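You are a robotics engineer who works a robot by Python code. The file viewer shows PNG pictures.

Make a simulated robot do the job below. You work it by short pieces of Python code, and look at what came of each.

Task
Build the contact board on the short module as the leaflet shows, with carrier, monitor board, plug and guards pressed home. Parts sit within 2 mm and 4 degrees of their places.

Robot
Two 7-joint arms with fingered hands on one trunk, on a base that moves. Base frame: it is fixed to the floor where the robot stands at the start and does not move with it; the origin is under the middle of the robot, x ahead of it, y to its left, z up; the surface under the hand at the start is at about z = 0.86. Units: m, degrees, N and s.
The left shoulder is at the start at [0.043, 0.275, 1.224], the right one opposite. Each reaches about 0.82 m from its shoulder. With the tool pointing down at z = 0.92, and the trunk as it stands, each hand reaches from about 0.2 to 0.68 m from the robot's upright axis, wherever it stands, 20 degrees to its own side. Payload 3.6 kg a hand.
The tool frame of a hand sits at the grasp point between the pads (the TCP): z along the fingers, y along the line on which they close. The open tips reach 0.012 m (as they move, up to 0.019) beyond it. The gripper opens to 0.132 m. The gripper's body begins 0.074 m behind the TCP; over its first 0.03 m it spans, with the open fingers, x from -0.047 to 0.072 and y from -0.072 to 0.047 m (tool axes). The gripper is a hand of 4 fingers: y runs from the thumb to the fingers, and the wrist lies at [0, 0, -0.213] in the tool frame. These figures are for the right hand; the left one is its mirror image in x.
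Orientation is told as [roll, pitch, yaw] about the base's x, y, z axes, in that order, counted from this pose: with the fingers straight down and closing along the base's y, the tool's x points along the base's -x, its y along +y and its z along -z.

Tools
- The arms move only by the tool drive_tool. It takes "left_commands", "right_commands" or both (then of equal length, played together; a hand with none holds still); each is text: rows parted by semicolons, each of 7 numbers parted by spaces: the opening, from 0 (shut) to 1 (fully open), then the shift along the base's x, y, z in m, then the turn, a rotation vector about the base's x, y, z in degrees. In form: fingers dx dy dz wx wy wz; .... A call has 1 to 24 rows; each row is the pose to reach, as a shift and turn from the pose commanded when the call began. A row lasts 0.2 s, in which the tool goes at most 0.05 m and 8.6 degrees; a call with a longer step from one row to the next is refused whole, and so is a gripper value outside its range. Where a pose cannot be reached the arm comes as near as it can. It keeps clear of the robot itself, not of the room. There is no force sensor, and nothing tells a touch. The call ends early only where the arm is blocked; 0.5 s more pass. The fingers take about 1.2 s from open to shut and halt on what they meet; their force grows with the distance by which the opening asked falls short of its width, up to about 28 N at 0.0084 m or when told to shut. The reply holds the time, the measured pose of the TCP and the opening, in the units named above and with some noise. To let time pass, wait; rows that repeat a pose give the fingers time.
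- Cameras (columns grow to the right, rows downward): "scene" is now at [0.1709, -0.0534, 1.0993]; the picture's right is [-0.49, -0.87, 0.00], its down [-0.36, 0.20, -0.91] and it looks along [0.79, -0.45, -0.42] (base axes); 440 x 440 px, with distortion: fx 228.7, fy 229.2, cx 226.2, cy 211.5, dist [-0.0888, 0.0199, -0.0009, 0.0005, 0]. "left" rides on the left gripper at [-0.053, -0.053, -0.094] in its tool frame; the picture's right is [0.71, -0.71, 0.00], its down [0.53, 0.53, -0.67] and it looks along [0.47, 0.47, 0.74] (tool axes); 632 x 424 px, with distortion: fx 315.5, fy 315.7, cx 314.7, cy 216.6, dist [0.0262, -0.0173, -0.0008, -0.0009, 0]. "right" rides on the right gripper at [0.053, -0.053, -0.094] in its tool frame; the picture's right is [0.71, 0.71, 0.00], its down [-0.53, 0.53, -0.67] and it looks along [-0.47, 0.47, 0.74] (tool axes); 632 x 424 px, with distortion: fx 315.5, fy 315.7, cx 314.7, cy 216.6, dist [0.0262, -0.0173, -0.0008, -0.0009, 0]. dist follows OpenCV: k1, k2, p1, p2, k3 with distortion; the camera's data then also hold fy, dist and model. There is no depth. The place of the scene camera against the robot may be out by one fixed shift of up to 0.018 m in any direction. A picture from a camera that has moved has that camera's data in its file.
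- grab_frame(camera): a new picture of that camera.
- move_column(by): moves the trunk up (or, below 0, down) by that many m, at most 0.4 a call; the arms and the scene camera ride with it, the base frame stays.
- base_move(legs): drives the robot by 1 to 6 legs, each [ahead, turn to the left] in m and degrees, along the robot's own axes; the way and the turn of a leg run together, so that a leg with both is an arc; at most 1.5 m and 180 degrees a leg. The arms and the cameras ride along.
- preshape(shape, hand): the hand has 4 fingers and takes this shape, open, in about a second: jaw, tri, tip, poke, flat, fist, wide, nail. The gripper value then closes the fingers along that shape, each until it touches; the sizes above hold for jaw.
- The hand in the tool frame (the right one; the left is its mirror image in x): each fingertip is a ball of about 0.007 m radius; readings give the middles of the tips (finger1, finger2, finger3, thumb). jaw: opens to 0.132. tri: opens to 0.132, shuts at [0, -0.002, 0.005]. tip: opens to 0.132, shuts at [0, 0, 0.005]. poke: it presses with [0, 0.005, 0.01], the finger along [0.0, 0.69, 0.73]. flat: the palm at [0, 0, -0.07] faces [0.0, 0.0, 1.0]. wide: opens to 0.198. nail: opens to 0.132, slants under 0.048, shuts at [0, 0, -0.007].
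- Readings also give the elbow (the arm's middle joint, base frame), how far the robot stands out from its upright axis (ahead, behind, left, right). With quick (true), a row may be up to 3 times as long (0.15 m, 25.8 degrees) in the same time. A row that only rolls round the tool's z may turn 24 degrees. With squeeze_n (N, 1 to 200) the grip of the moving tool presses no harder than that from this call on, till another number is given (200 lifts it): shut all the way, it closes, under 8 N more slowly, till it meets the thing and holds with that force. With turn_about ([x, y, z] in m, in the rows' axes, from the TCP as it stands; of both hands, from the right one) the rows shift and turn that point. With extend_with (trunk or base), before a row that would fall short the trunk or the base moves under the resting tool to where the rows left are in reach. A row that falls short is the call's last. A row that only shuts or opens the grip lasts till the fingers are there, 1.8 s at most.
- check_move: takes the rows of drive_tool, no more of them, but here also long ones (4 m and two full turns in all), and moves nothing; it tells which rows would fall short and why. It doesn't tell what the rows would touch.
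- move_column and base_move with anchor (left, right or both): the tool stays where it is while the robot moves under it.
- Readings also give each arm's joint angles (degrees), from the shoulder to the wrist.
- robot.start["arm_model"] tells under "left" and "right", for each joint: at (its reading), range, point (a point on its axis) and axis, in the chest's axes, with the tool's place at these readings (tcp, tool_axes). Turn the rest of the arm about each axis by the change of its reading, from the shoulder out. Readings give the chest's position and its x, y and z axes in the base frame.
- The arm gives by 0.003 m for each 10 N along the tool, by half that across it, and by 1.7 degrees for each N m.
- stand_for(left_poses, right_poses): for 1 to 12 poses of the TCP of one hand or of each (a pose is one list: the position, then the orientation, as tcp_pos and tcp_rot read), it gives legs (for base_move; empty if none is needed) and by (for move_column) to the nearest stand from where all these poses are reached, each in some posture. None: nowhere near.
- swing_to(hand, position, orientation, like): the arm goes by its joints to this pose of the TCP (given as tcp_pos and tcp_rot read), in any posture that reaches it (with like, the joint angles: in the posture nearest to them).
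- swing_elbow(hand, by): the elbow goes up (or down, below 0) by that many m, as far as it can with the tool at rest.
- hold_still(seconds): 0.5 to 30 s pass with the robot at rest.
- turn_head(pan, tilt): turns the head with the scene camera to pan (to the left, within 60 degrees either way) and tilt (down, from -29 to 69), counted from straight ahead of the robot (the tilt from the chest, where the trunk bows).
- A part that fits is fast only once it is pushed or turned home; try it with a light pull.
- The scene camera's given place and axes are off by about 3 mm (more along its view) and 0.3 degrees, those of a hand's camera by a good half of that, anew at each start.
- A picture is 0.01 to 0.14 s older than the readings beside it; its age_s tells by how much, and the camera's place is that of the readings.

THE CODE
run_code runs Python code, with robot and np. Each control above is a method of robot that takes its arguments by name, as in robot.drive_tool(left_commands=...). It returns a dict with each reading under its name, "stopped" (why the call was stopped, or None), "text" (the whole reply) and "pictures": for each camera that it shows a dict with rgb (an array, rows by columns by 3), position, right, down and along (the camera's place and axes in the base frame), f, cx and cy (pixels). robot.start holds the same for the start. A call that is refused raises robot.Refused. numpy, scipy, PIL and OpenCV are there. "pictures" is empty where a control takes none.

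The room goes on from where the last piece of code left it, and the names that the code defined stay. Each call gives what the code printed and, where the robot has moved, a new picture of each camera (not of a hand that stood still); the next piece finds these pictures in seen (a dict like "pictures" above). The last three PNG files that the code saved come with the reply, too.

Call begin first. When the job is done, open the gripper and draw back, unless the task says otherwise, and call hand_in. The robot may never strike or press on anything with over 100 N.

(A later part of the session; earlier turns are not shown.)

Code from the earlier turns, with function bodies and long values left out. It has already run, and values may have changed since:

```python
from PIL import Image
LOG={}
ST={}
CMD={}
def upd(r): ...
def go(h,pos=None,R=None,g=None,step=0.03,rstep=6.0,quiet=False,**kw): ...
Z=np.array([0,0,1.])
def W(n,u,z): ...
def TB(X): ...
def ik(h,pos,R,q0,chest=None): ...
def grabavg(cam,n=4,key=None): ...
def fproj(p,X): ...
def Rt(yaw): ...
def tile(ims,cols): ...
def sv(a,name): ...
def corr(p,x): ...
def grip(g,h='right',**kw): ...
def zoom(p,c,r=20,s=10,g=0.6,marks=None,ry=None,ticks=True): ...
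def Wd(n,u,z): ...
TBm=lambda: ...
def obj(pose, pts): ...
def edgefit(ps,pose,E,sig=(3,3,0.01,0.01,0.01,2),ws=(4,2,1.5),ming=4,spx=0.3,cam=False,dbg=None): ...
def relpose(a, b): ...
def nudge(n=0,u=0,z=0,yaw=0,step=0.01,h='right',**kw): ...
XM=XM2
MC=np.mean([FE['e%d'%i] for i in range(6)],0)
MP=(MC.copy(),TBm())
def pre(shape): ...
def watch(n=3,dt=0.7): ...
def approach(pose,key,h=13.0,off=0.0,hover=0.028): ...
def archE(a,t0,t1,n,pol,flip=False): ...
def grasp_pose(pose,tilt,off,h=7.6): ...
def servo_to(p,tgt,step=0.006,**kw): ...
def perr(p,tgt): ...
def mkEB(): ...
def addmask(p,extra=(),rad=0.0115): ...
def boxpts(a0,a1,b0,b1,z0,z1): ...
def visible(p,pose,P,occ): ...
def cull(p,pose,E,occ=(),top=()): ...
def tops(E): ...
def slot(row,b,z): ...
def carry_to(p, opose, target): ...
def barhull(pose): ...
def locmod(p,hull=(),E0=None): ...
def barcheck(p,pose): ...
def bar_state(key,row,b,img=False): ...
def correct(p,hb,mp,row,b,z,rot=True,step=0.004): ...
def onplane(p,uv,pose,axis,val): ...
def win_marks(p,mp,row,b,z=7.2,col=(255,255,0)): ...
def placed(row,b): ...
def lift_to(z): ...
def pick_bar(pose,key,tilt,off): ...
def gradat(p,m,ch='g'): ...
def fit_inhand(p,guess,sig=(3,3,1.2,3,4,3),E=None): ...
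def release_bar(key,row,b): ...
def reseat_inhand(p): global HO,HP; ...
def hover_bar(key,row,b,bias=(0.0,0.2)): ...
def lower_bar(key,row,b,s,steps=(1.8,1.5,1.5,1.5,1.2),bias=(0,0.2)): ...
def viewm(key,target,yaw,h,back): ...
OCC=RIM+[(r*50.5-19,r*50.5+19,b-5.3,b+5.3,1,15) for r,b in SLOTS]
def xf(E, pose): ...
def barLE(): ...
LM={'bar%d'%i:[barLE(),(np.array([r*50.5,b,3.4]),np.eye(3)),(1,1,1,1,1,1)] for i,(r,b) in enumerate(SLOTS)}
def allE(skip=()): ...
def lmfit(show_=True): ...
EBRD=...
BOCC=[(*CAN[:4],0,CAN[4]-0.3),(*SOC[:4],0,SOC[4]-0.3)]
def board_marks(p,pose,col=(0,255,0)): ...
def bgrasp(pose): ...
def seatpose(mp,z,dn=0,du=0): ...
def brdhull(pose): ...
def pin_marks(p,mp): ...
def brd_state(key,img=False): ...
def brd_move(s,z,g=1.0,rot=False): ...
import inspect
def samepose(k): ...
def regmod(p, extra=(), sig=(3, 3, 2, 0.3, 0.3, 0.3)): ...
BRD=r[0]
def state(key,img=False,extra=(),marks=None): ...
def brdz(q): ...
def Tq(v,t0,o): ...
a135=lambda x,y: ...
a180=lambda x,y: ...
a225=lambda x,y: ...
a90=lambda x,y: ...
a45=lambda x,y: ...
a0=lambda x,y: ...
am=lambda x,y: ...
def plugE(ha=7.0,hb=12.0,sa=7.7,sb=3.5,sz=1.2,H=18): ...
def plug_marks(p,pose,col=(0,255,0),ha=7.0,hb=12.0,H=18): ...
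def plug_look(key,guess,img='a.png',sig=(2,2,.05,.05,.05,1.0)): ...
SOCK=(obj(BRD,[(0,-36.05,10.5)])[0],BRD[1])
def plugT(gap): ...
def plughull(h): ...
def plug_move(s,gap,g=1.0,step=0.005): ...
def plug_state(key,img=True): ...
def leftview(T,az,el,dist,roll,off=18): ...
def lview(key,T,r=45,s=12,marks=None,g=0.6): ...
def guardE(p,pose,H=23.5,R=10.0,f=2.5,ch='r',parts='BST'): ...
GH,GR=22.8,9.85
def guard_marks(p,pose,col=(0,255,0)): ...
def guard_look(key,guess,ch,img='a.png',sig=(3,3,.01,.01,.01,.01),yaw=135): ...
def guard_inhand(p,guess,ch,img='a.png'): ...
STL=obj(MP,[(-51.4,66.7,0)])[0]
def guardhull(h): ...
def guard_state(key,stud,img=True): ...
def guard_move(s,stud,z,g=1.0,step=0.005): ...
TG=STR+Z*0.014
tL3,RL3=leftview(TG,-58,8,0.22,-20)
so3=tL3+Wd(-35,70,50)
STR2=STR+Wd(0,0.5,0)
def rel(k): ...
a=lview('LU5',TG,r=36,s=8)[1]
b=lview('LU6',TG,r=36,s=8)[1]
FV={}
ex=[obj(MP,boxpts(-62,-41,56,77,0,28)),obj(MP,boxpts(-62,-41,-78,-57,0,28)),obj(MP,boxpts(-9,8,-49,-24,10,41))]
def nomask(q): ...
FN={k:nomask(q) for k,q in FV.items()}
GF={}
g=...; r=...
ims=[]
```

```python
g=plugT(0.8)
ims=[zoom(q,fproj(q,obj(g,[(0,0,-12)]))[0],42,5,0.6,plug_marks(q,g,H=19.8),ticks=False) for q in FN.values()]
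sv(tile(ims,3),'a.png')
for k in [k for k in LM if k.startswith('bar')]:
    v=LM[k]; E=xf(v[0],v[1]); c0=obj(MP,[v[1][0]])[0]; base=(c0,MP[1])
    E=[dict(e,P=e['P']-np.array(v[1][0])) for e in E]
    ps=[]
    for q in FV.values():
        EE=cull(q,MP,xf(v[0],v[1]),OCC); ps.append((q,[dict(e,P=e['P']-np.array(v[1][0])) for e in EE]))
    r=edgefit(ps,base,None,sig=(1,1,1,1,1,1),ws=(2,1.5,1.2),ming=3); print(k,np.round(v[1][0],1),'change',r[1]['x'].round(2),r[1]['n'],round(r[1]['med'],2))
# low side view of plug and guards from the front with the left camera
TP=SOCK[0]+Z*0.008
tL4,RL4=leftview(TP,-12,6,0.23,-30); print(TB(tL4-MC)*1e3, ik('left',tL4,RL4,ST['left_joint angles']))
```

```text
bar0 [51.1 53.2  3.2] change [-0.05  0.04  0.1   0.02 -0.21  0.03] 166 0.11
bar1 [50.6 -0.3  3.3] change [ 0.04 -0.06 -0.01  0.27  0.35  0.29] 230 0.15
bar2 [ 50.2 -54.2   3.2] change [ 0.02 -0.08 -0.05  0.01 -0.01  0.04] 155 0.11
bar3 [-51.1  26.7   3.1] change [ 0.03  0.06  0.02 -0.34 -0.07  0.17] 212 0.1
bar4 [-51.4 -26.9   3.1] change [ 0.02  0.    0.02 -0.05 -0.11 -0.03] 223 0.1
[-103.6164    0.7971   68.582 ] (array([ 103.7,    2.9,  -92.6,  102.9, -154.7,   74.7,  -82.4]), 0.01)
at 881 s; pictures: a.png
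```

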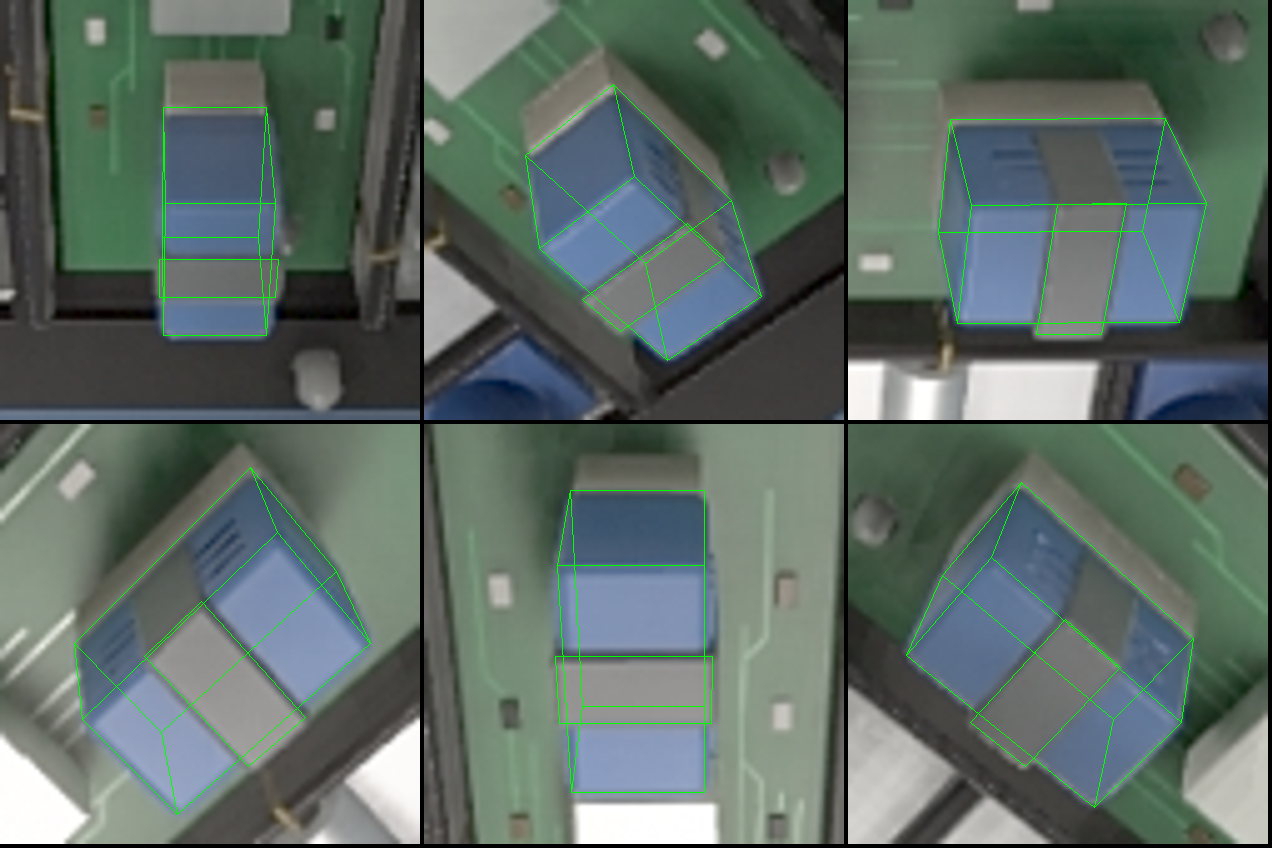

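```python
go('right',CMD['right'][0]+Z*0.07,None,step=0.03,quiet=True)
go('right',W(0.48,-0.36,1.15),Rt(45),step=0.035,rstep=8)
go('left',CMD['left'][0]+Wd(0,120,50),None,step=0.03,quiet=True)
grip(1.0,h='left')
upd(robot.hold_still(seconds=2))
p=grabavg('scene',4,'END'); sv(zoom(p,(190,205),150,4,0.8,ry=100,ticks=False),'a.png')
print(TB(np.array(ST['left_tcp_pos'])-MC).round(3),TB(np.array(ST['right_tcp_pos'])-MC).round(3),ST['left_grip_width'],ST['right_grip_width'])
```

```text
right t 884.1 pos [0.3549, -0.4834, 1.1521] rot [0.0, -0.3, 28.3] w 0.1316 J [78.4, 102.0, -54.4, 114.7, -66.0, 101.5, 90.4] stop None
grip 1.0 t 887.2 w 0.1312 [[-0.073, 0.0008, 0.0049], [0.0, 0.0736, 0.005], [0.0726, -0.0008, 0.0058], [-0.0001, -0.0726, 0.0052]]
[-0.139  0.339  0.195] [-0.106 -0.231  0.191] 0.1312 0.1316
at 889 s; pictures: scene, right, left, a.png
```

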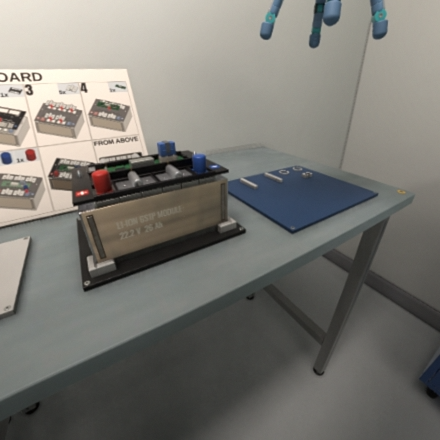

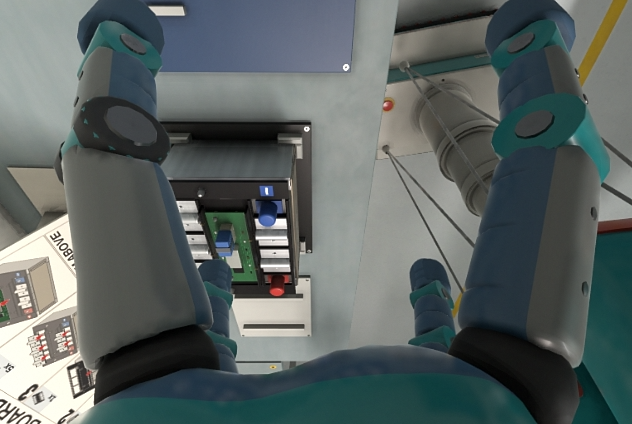

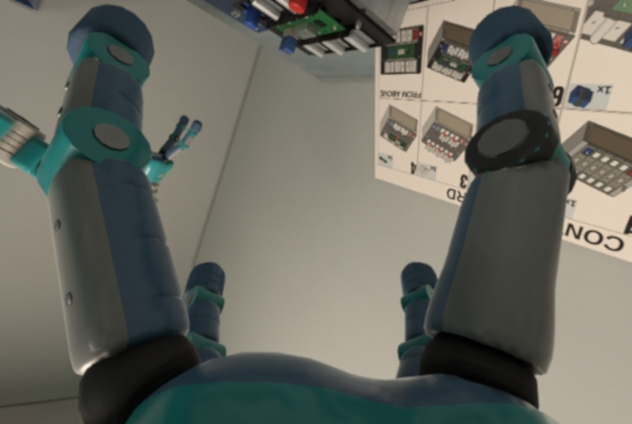

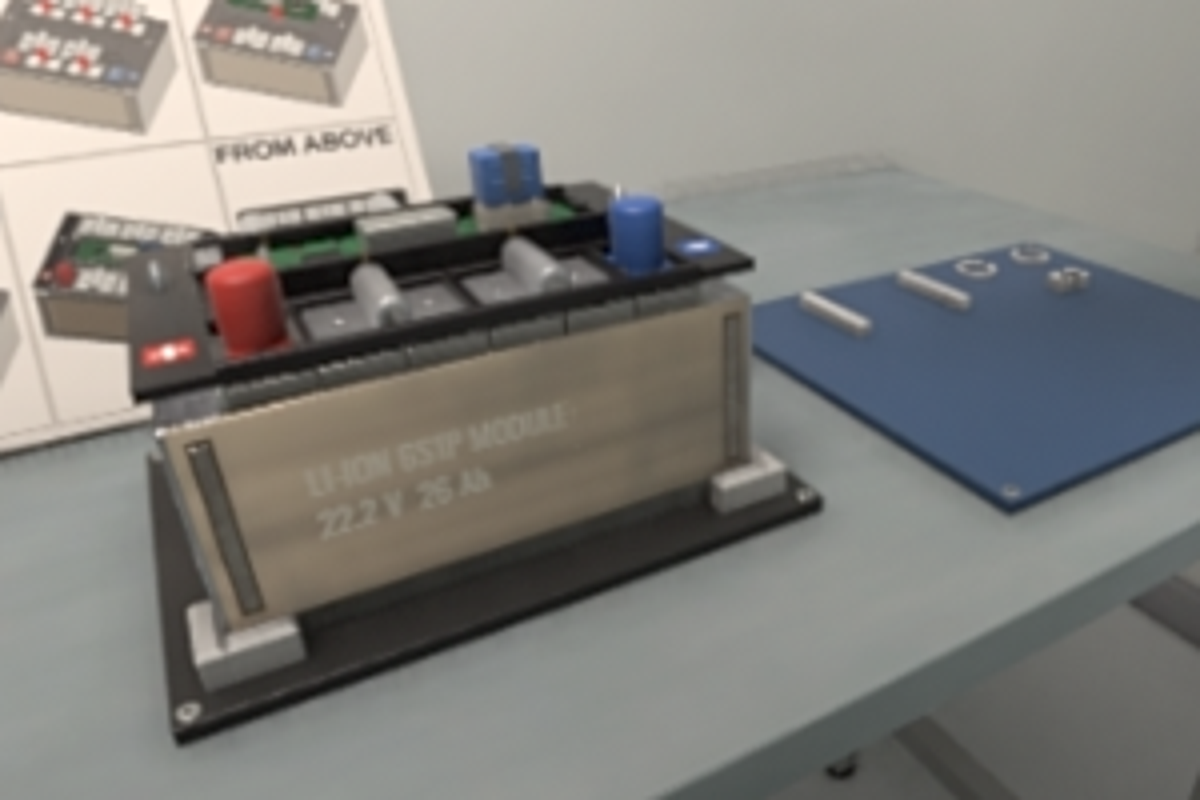

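Request:
hand_in()

```text
Handed in.
```

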